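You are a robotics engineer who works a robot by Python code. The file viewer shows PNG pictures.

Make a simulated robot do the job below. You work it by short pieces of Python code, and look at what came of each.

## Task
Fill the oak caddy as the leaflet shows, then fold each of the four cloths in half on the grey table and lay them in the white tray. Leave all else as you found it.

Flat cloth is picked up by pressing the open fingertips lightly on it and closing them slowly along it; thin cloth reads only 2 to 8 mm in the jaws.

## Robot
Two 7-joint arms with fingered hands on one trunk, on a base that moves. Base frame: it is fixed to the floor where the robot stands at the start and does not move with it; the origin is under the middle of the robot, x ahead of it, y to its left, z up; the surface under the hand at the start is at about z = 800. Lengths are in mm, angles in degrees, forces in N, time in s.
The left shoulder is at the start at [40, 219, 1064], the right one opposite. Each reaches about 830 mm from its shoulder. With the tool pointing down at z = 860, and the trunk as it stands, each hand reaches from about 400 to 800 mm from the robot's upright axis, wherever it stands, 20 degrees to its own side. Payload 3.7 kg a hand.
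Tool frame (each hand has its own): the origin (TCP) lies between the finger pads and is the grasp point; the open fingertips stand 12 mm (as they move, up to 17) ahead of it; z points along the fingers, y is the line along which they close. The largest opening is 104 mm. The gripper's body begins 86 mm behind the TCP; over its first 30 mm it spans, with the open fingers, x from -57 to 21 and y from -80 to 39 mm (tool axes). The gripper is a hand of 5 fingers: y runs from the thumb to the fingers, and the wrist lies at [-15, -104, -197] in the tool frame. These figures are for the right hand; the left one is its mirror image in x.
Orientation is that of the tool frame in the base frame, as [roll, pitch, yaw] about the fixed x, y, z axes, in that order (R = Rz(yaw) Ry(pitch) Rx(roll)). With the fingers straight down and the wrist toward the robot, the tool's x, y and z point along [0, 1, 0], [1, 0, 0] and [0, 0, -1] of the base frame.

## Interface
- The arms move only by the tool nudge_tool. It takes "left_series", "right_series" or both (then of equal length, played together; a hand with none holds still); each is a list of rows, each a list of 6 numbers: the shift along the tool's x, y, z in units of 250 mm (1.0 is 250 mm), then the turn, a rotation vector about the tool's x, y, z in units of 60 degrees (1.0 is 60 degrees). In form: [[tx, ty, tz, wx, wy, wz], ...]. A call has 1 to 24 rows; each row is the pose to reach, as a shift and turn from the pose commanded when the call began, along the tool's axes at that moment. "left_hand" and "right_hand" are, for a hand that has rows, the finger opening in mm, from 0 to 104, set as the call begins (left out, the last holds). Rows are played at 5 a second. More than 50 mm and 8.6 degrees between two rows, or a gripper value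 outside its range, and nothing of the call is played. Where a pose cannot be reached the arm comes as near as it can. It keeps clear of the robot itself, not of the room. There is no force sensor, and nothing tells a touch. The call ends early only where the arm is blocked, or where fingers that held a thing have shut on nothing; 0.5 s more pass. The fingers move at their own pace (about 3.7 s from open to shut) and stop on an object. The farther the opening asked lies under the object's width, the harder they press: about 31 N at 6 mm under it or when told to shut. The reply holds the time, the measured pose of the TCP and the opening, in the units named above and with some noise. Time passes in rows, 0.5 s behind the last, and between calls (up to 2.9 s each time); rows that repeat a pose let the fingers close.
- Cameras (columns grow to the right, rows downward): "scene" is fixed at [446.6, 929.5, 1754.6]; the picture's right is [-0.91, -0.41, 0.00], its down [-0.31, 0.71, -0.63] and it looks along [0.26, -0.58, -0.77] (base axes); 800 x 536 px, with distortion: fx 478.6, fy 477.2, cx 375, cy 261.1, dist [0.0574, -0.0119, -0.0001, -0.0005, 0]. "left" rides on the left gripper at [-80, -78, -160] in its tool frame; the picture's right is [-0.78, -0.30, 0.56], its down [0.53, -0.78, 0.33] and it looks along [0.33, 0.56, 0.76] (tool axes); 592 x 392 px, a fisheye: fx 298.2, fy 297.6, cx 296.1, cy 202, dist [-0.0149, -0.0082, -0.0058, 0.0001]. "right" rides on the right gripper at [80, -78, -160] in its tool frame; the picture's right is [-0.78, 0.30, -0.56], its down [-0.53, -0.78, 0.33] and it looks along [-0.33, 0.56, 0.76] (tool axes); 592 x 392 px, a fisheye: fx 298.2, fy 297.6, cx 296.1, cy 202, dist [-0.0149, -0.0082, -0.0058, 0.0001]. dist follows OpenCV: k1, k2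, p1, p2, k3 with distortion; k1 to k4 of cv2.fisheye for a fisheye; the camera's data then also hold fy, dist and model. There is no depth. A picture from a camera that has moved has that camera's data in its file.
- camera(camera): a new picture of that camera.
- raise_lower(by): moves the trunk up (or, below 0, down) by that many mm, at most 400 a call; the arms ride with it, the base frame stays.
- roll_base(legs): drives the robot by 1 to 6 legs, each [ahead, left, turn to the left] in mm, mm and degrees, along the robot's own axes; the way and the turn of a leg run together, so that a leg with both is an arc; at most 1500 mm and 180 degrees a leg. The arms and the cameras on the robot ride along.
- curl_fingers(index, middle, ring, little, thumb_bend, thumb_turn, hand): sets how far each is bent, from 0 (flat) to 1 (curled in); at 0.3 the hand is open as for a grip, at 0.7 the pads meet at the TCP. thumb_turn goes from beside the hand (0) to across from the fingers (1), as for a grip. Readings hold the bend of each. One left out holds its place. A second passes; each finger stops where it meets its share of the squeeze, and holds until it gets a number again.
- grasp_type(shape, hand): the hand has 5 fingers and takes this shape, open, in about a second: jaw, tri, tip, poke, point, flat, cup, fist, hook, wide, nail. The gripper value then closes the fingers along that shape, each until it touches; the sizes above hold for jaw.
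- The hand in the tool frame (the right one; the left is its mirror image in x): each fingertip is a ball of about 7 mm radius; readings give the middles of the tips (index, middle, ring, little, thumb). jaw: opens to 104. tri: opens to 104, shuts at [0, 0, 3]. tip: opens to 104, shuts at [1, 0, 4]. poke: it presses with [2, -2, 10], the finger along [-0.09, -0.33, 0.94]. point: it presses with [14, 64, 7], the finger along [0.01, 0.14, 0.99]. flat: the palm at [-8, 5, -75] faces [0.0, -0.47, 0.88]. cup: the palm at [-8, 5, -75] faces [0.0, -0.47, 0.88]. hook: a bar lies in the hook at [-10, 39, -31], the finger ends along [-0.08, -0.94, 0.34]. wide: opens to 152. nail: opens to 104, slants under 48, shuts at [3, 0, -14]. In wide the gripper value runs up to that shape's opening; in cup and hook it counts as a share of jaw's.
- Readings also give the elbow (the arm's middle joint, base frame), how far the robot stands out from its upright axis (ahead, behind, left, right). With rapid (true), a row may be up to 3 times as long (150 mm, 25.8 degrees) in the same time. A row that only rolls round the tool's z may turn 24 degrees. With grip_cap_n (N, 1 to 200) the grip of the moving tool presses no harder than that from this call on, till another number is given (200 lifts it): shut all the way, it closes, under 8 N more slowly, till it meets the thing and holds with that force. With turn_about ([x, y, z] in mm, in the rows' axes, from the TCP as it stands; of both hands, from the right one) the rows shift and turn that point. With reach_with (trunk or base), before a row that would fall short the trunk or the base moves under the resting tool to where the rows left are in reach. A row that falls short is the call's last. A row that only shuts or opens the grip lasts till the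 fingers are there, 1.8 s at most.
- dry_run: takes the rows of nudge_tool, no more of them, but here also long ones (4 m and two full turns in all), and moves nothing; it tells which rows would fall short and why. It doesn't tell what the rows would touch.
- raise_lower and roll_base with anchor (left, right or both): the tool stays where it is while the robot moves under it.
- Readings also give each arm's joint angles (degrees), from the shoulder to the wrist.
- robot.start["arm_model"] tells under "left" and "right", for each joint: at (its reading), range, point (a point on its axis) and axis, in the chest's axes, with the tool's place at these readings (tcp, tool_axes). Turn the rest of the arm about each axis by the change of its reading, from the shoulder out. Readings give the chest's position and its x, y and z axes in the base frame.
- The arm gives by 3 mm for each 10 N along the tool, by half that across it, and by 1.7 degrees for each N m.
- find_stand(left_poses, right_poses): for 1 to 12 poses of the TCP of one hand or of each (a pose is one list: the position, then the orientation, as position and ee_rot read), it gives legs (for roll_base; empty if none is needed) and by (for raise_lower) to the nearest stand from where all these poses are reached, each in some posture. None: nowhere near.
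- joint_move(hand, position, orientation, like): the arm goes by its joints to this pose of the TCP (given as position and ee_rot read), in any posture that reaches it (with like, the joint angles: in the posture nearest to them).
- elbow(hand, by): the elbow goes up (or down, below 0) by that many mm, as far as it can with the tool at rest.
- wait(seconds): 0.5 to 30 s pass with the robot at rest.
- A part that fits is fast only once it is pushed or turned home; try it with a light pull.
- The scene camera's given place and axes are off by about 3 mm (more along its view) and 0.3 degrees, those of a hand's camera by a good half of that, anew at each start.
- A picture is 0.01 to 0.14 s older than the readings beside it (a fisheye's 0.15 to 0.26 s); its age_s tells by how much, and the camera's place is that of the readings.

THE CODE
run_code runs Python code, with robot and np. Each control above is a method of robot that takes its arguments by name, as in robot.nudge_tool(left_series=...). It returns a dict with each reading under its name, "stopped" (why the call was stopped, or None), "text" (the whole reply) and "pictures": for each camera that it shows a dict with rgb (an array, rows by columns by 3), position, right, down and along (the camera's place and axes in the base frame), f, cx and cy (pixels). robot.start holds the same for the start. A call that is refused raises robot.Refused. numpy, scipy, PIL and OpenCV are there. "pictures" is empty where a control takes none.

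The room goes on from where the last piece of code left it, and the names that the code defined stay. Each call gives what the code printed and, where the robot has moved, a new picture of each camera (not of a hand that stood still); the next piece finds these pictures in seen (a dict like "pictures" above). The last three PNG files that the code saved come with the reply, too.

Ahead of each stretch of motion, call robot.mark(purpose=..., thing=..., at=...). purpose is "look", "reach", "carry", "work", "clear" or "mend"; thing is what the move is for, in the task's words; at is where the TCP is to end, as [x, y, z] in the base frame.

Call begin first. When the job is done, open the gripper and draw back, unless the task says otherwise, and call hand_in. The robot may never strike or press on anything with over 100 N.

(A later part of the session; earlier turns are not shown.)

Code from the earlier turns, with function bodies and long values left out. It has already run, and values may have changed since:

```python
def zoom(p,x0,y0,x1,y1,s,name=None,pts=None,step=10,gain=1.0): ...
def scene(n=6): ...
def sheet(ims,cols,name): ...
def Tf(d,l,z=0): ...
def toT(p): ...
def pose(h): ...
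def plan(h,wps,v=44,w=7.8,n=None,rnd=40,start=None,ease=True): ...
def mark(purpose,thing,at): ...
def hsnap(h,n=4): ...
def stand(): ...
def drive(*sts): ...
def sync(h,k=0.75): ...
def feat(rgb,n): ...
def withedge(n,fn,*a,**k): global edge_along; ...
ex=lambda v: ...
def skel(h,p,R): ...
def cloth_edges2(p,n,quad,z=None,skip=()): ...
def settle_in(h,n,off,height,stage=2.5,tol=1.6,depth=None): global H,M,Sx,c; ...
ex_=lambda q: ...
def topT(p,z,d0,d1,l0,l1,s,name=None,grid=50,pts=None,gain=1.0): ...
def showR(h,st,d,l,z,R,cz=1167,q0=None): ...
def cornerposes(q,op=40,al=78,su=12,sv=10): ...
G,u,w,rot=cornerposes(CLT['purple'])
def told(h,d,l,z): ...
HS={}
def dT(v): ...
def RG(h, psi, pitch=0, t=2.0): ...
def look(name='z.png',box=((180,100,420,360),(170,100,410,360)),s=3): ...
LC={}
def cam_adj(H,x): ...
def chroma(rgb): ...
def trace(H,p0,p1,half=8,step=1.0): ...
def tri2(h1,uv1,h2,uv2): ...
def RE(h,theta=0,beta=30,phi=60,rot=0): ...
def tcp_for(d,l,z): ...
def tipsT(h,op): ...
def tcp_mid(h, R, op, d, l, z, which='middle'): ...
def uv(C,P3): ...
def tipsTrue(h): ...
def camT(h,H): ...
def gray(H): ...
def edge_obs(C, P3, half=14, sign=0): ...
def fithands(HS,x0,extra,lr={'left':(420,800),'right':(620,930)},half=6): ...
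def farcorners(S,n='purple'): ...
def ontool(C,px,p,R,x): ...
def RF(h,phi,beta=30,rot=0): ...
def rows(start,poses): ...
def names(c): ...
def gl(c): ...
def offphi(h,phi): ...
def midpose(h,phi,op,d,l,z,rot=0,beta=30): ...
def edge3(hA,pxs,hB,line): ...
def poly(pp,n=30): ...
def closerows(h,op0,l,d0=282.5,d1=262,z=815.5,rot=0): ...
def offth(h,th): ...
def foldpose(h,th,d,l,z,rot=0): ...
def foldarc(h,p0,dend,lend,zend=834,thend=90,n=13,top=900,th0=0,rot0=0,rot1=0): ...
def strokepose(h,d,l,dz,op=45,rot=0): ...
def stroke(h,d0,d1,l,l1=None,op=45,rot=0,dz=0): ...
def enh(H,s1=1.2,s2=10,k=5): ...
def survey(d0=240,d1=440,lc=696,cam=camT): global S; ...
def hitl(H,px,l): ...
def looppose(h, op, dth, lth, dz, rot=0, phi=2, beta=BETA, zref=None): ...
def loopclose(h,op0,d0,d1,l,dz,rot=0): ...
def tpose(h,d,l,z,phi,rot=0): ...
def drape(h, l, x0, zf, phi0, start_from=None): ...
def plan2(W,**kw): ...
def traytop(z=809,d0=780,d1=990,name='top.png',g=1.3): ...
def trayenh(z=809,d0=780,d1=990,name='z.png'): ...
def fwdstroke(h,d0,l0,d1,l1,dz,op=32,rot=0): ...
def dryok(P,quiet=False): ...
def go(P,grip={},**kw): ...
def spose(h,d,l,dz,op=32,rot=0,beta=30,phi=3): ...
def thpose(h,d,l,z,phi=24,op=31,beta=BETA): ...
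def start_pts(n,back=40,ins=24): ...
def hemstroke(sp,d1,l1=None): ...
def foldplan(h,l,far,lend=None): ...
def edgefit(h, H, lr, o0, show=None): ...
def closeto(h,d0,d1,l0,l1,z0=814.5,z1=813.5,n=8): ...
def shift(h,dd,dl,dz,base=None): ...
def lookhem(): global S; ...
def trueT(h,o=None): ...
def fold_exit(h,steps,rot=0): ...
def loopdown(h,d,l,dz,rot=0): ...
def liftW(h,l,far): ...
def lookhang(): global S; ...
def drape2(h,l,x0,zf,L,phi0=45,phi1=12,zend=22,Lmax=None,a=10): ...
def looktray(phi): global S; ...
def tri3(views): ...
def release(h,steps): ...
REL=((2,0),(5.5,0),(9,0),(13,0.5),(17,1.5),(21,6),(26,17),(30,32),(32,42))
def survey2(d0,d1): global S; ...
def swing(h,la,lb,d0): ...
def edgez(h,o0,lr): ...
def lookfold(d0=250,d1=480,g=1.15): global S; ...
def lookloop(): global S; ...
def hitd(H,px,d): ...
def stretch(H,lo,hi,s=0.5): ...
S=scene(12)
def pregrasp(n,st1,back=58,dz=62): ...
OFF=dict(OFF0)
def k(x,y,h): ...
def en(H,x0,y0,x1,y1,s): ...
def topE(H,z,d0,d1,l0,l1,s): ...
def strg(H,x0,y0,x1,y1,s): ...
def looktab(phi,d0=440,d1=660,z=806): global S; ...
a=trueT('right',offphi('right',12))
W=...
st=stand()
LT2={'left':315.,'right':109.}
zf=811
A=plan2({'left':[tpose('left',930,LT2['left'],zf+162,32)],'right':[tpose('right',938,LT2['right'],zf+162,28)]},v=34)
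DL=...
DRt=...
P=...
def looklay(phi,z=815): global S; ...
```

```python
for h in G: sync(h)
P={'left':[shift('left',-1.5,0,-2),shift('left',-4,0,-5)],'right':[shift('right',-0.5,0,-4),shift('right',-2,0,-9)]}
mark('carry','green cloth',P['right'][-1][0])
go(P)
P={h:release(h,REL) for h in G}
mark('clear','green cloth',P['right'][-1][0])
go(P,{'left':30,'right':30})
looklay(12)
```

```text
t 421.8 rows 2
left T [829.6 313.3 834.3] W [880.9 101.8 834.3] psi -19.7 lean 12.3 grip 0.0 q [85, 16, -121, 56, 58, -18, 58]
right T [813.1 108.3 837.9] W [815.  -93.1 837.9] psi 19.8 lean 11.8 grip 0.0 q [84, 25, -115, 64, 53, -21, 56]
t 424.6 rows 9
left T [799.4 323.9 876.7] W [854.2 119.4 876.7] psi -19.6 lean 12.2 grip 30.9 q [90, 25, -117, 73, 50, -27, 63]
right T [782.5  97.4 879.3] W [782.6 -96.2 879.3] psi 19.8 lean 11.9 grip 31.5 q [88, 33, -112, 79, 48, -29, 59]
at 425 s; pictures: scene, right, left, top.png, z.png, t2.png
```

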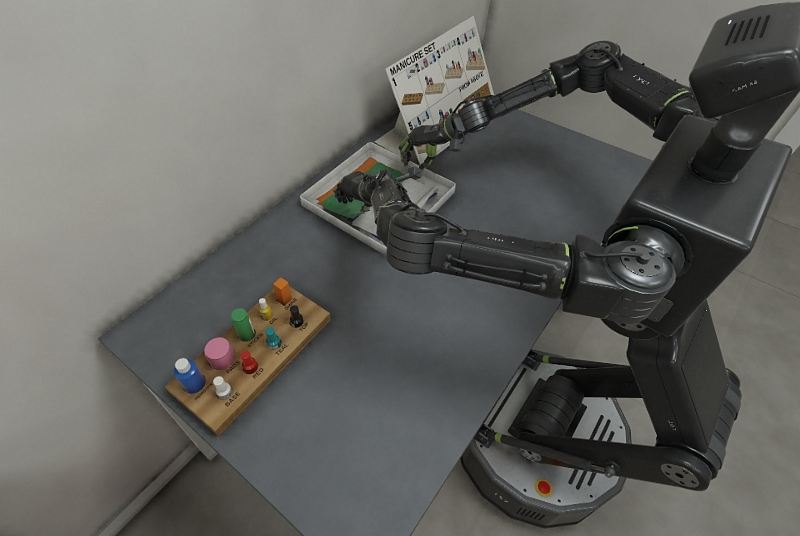

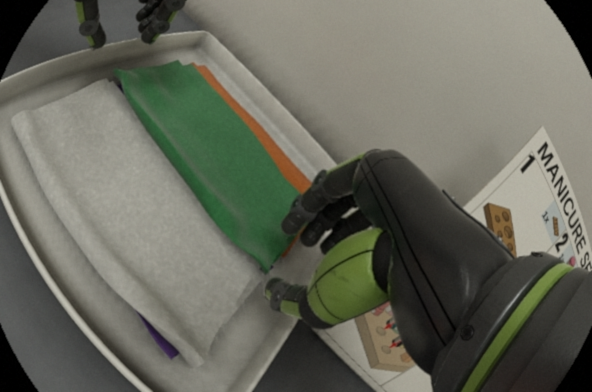

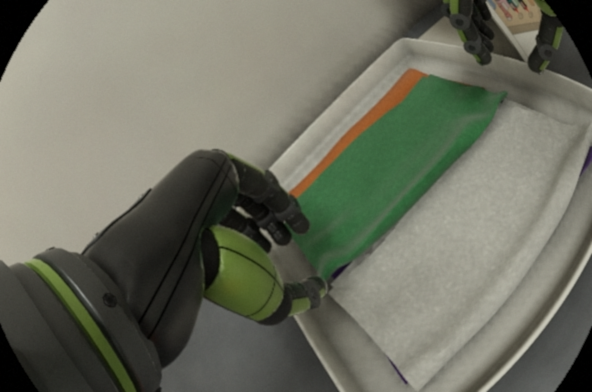

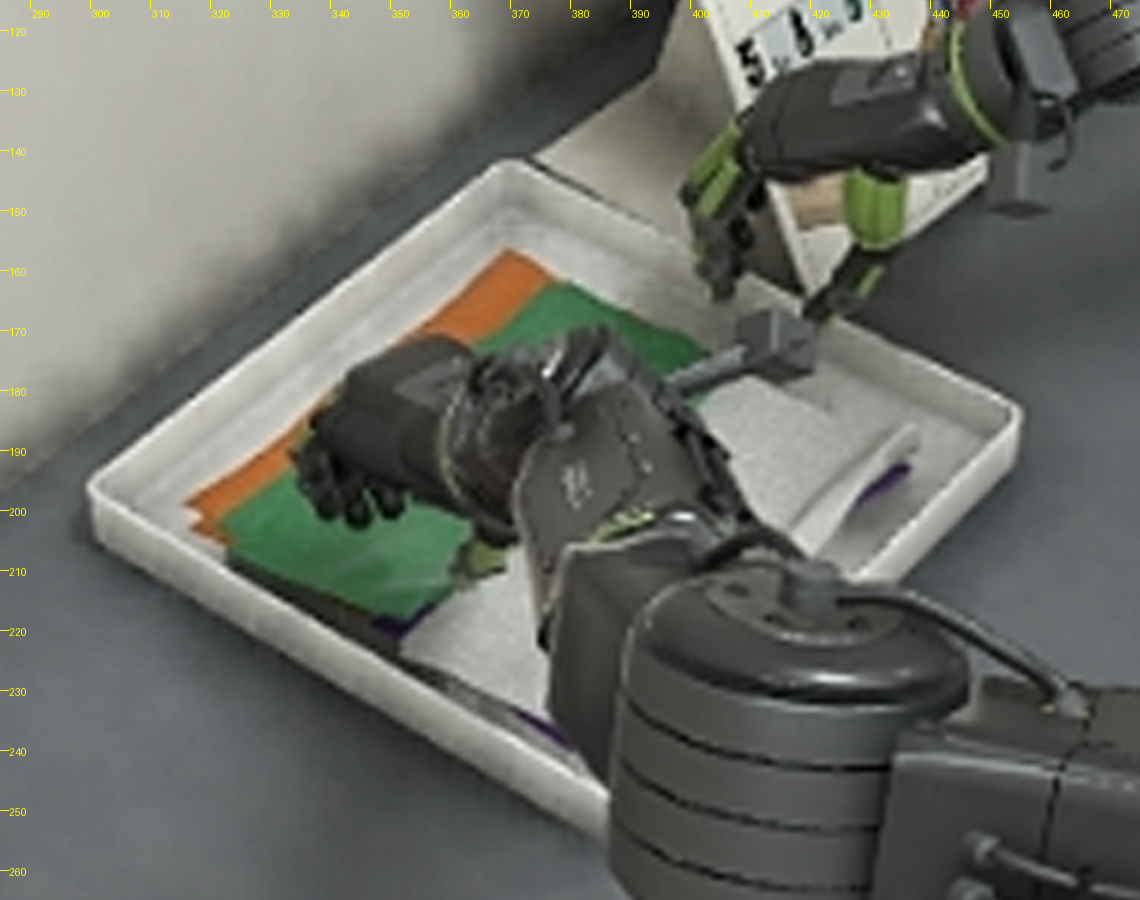

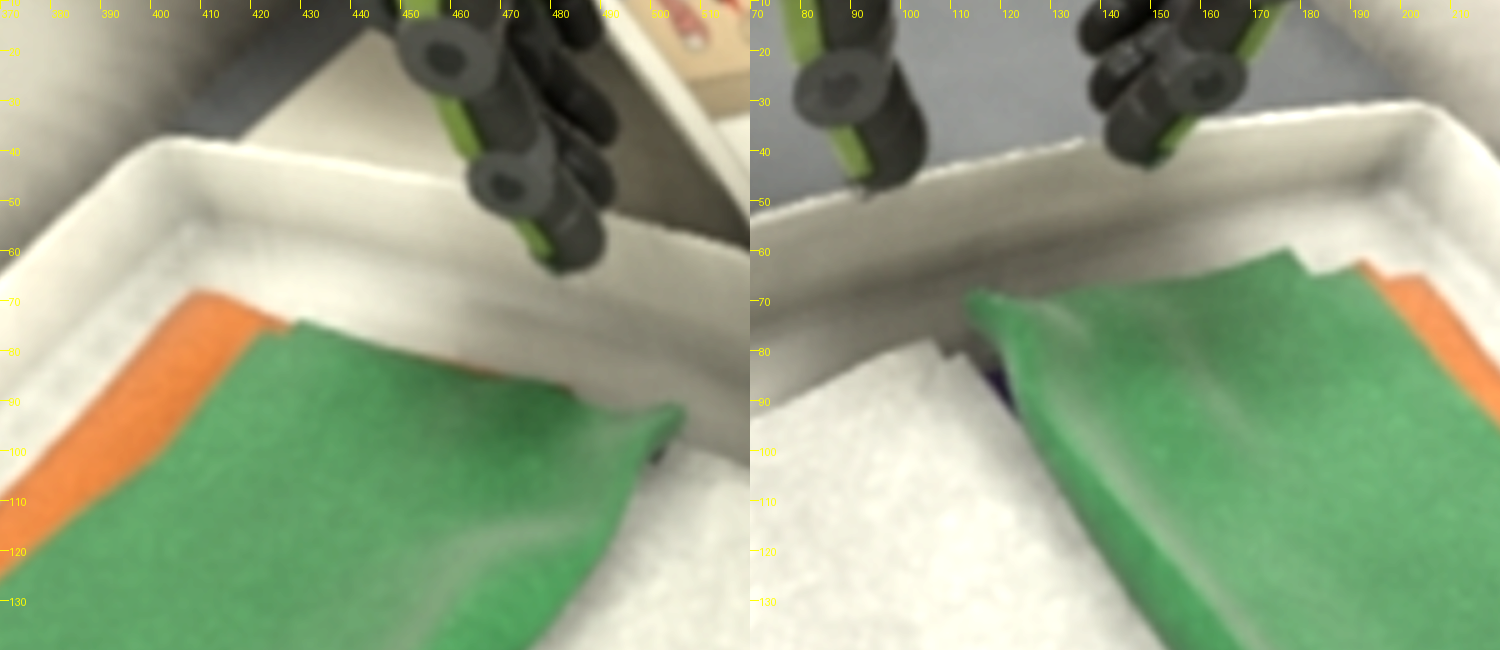

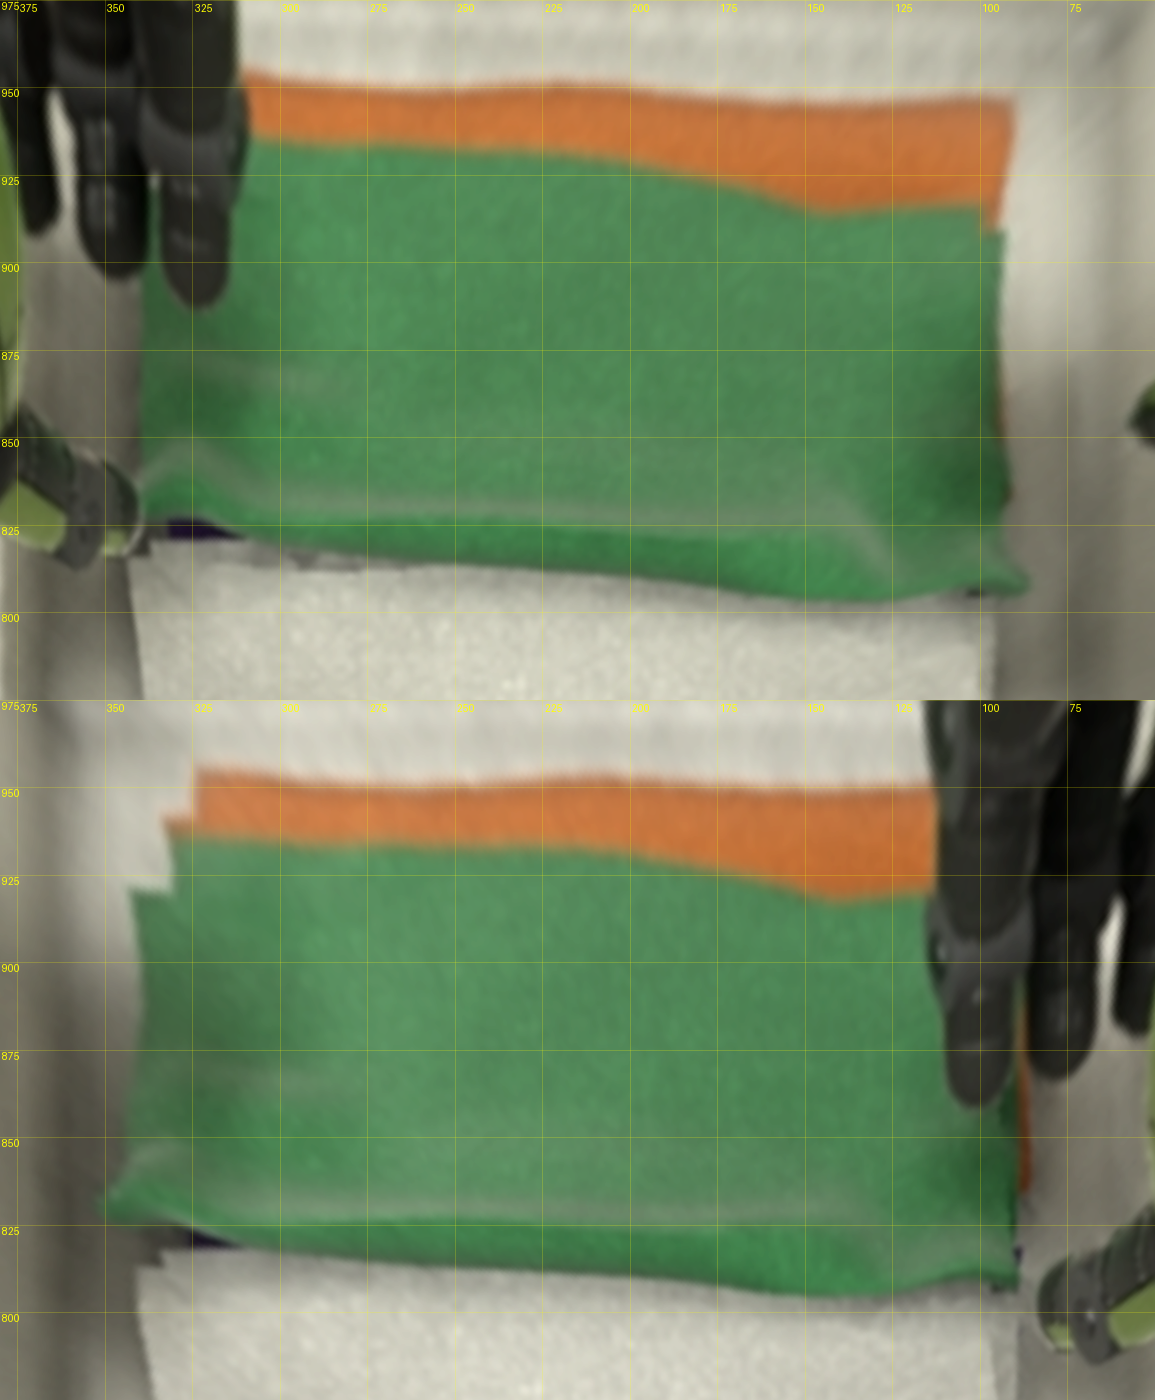

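```python
for h in G: sync(h)
W={'left':[tpose('left',770,330,925,16),tpose('left',600,365,1010,30)],'right':[tpose('right',755,100,925,16),tpose('right',600,85,1010,30)]}
P=plan2(W,v=36,rnd=40)
while len(P['left'])<14:
    n=len(P['left'])+1; P={h:plan(h,W[h],n=n,v=36,rnd=40) for h in G}
mark('clear','white tray',P['right'][-1][0])
go(P,{'left':100,'right':100})
S=scene(10)
for h in G: OFF[h]=offphi(h,30); hsnap(h,1); HS[h]=hsnap(h,8); LC[h]=camT(h,HS[h])
zoom(S,285,115,475,265,6,'top.png',gain=1.3)
zoom(S,150,265,345,445,5,'z.png',gain=1.3)
topT(S,815,640,1010,20,400,2.8,'t2.png',grid=50,gain=1.3)
```

```text
t 427.9 rows 14
left T [ 595.7  365.1 1001.5] W [ 666.7  209.  1001.5] psi -20.0 lean 29.8 grip 96.6 q [91, 62, -106, 138, 10, -55, 87]
right T [ 599.5   82.8 1009.7] W [ 601.6  -65.7 1009.7] psi 20.2 lean 30.0 grip 94.8 q [87, 65, -100, 138, 13, -54, 82]
at 428 s; pictures: scene, right, left, top.png, z.png, t2.png
```

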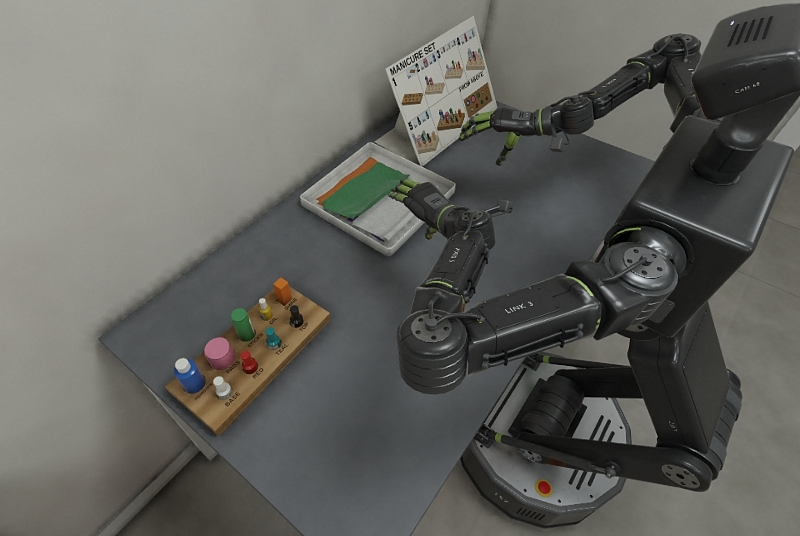

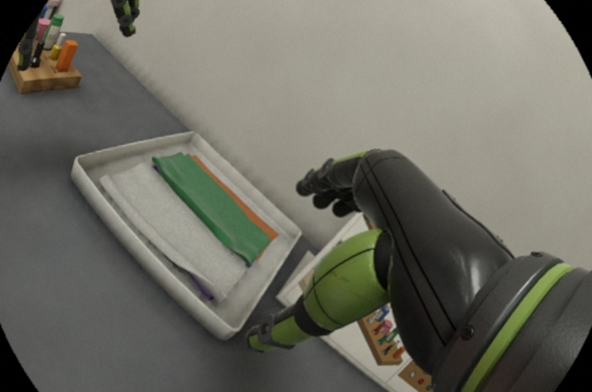

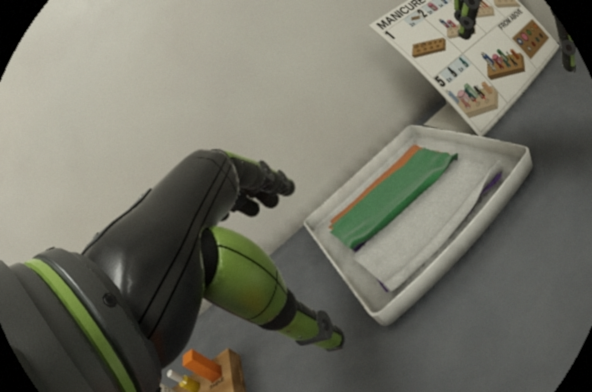

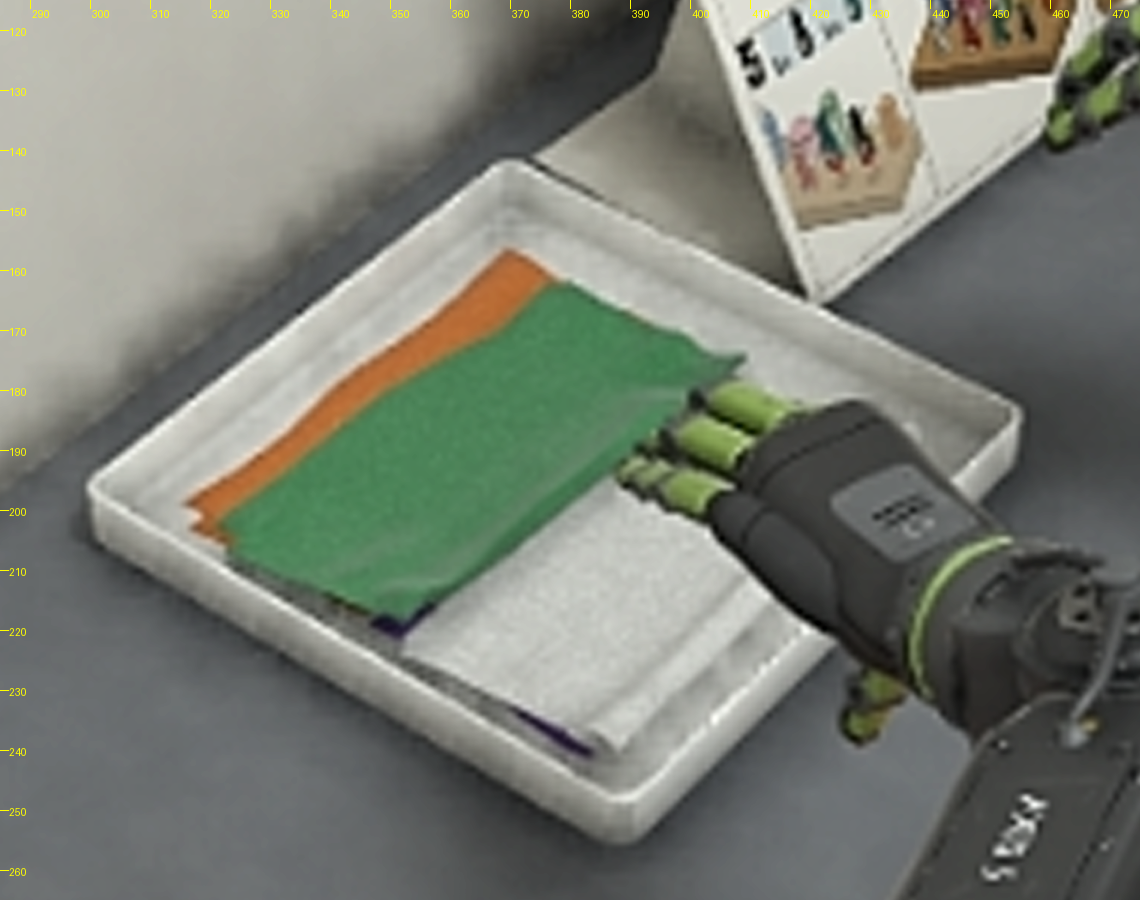

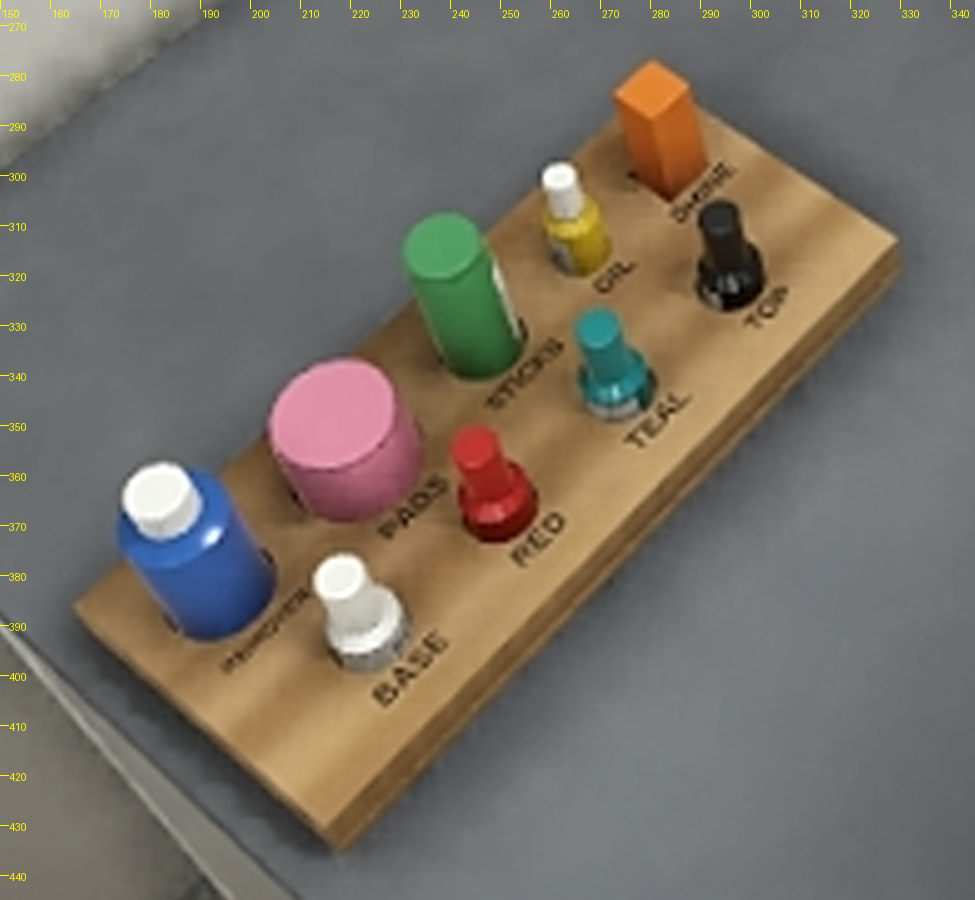

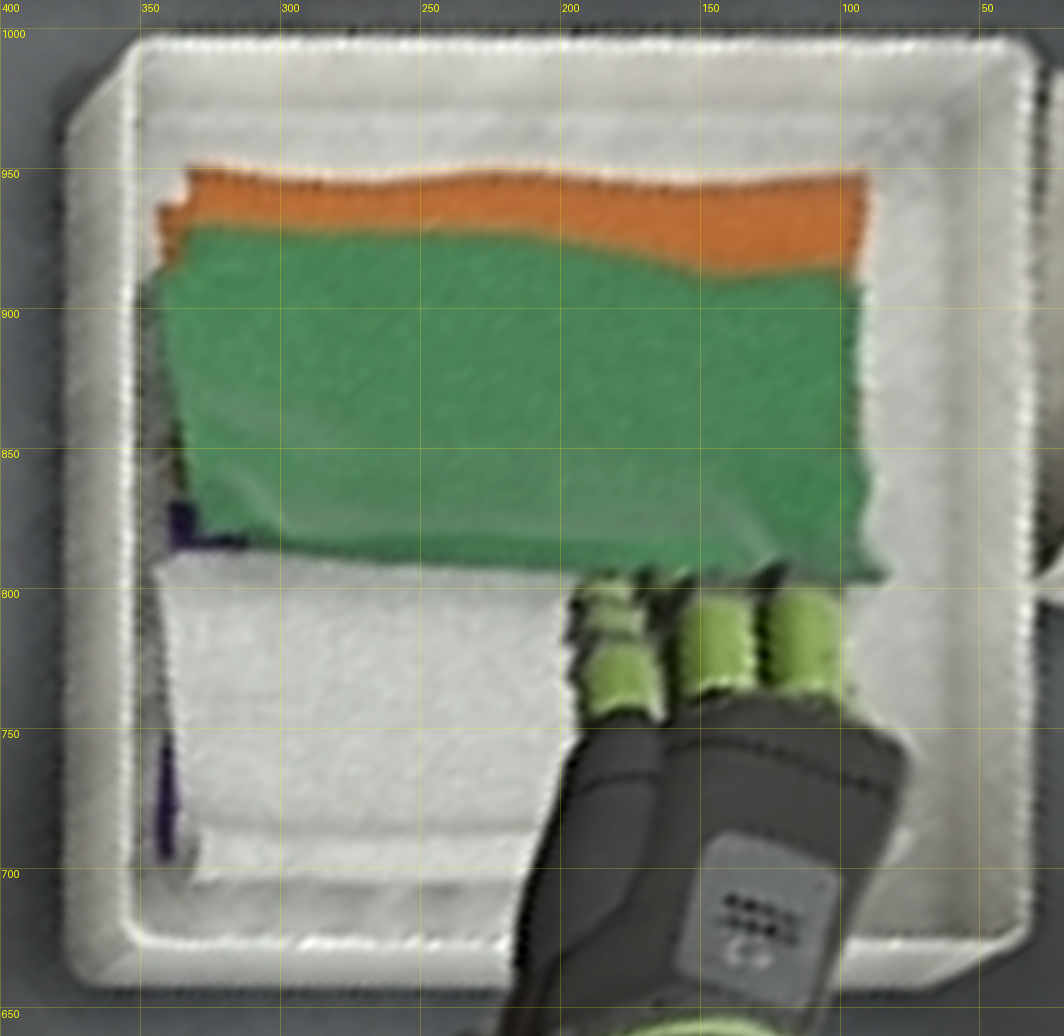

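```python
S0_=robot.start['pictures']['scene']
sheet([zoom(S0_,90,0,670,536,1.4,step=0,gain=1.2),zoom(S,90,0,670,536,1.4,step=0,gain=1.2)],2,'z.png')
sheet([zoom(HS['left'],290,110,540,330,3.2,step=0,gain=1.2),zoom(HS['right'],60,120,310,340,3.2,step=0,gain=1.2)],2,'t2.png')
```

```text
at 428 s; pictures: z.png, t2.png
```

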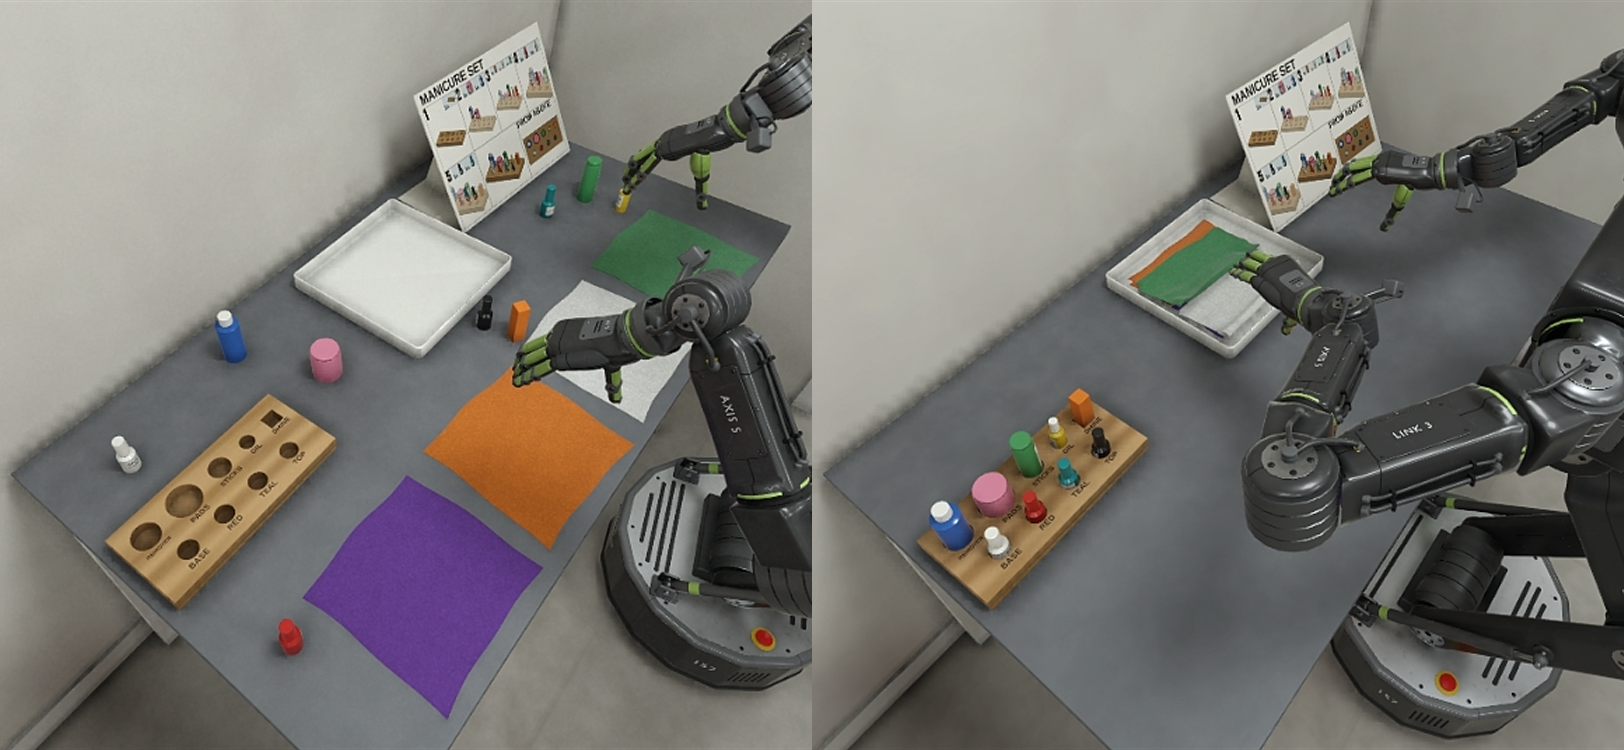

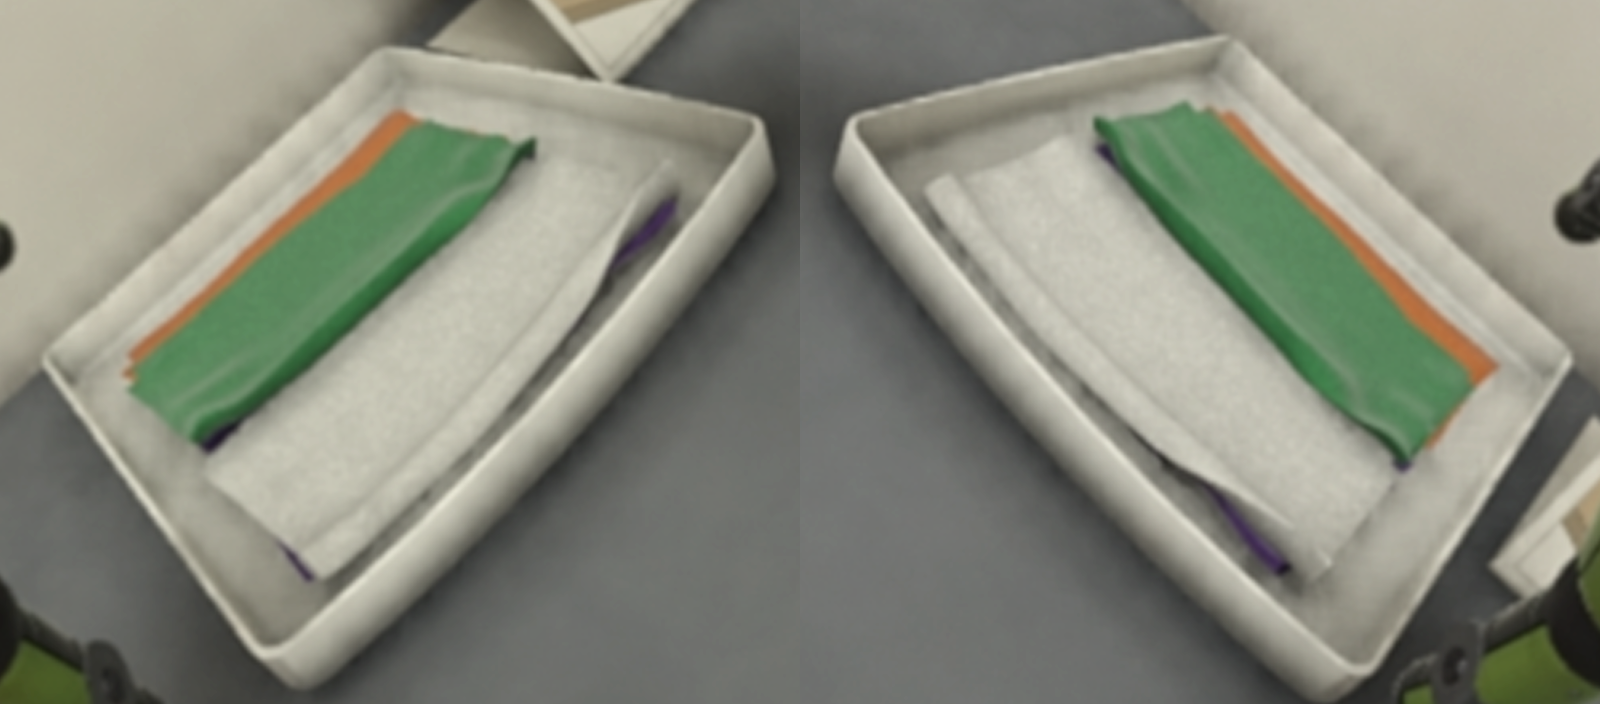

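Request:
hand_in()

```text
Handed in.
```

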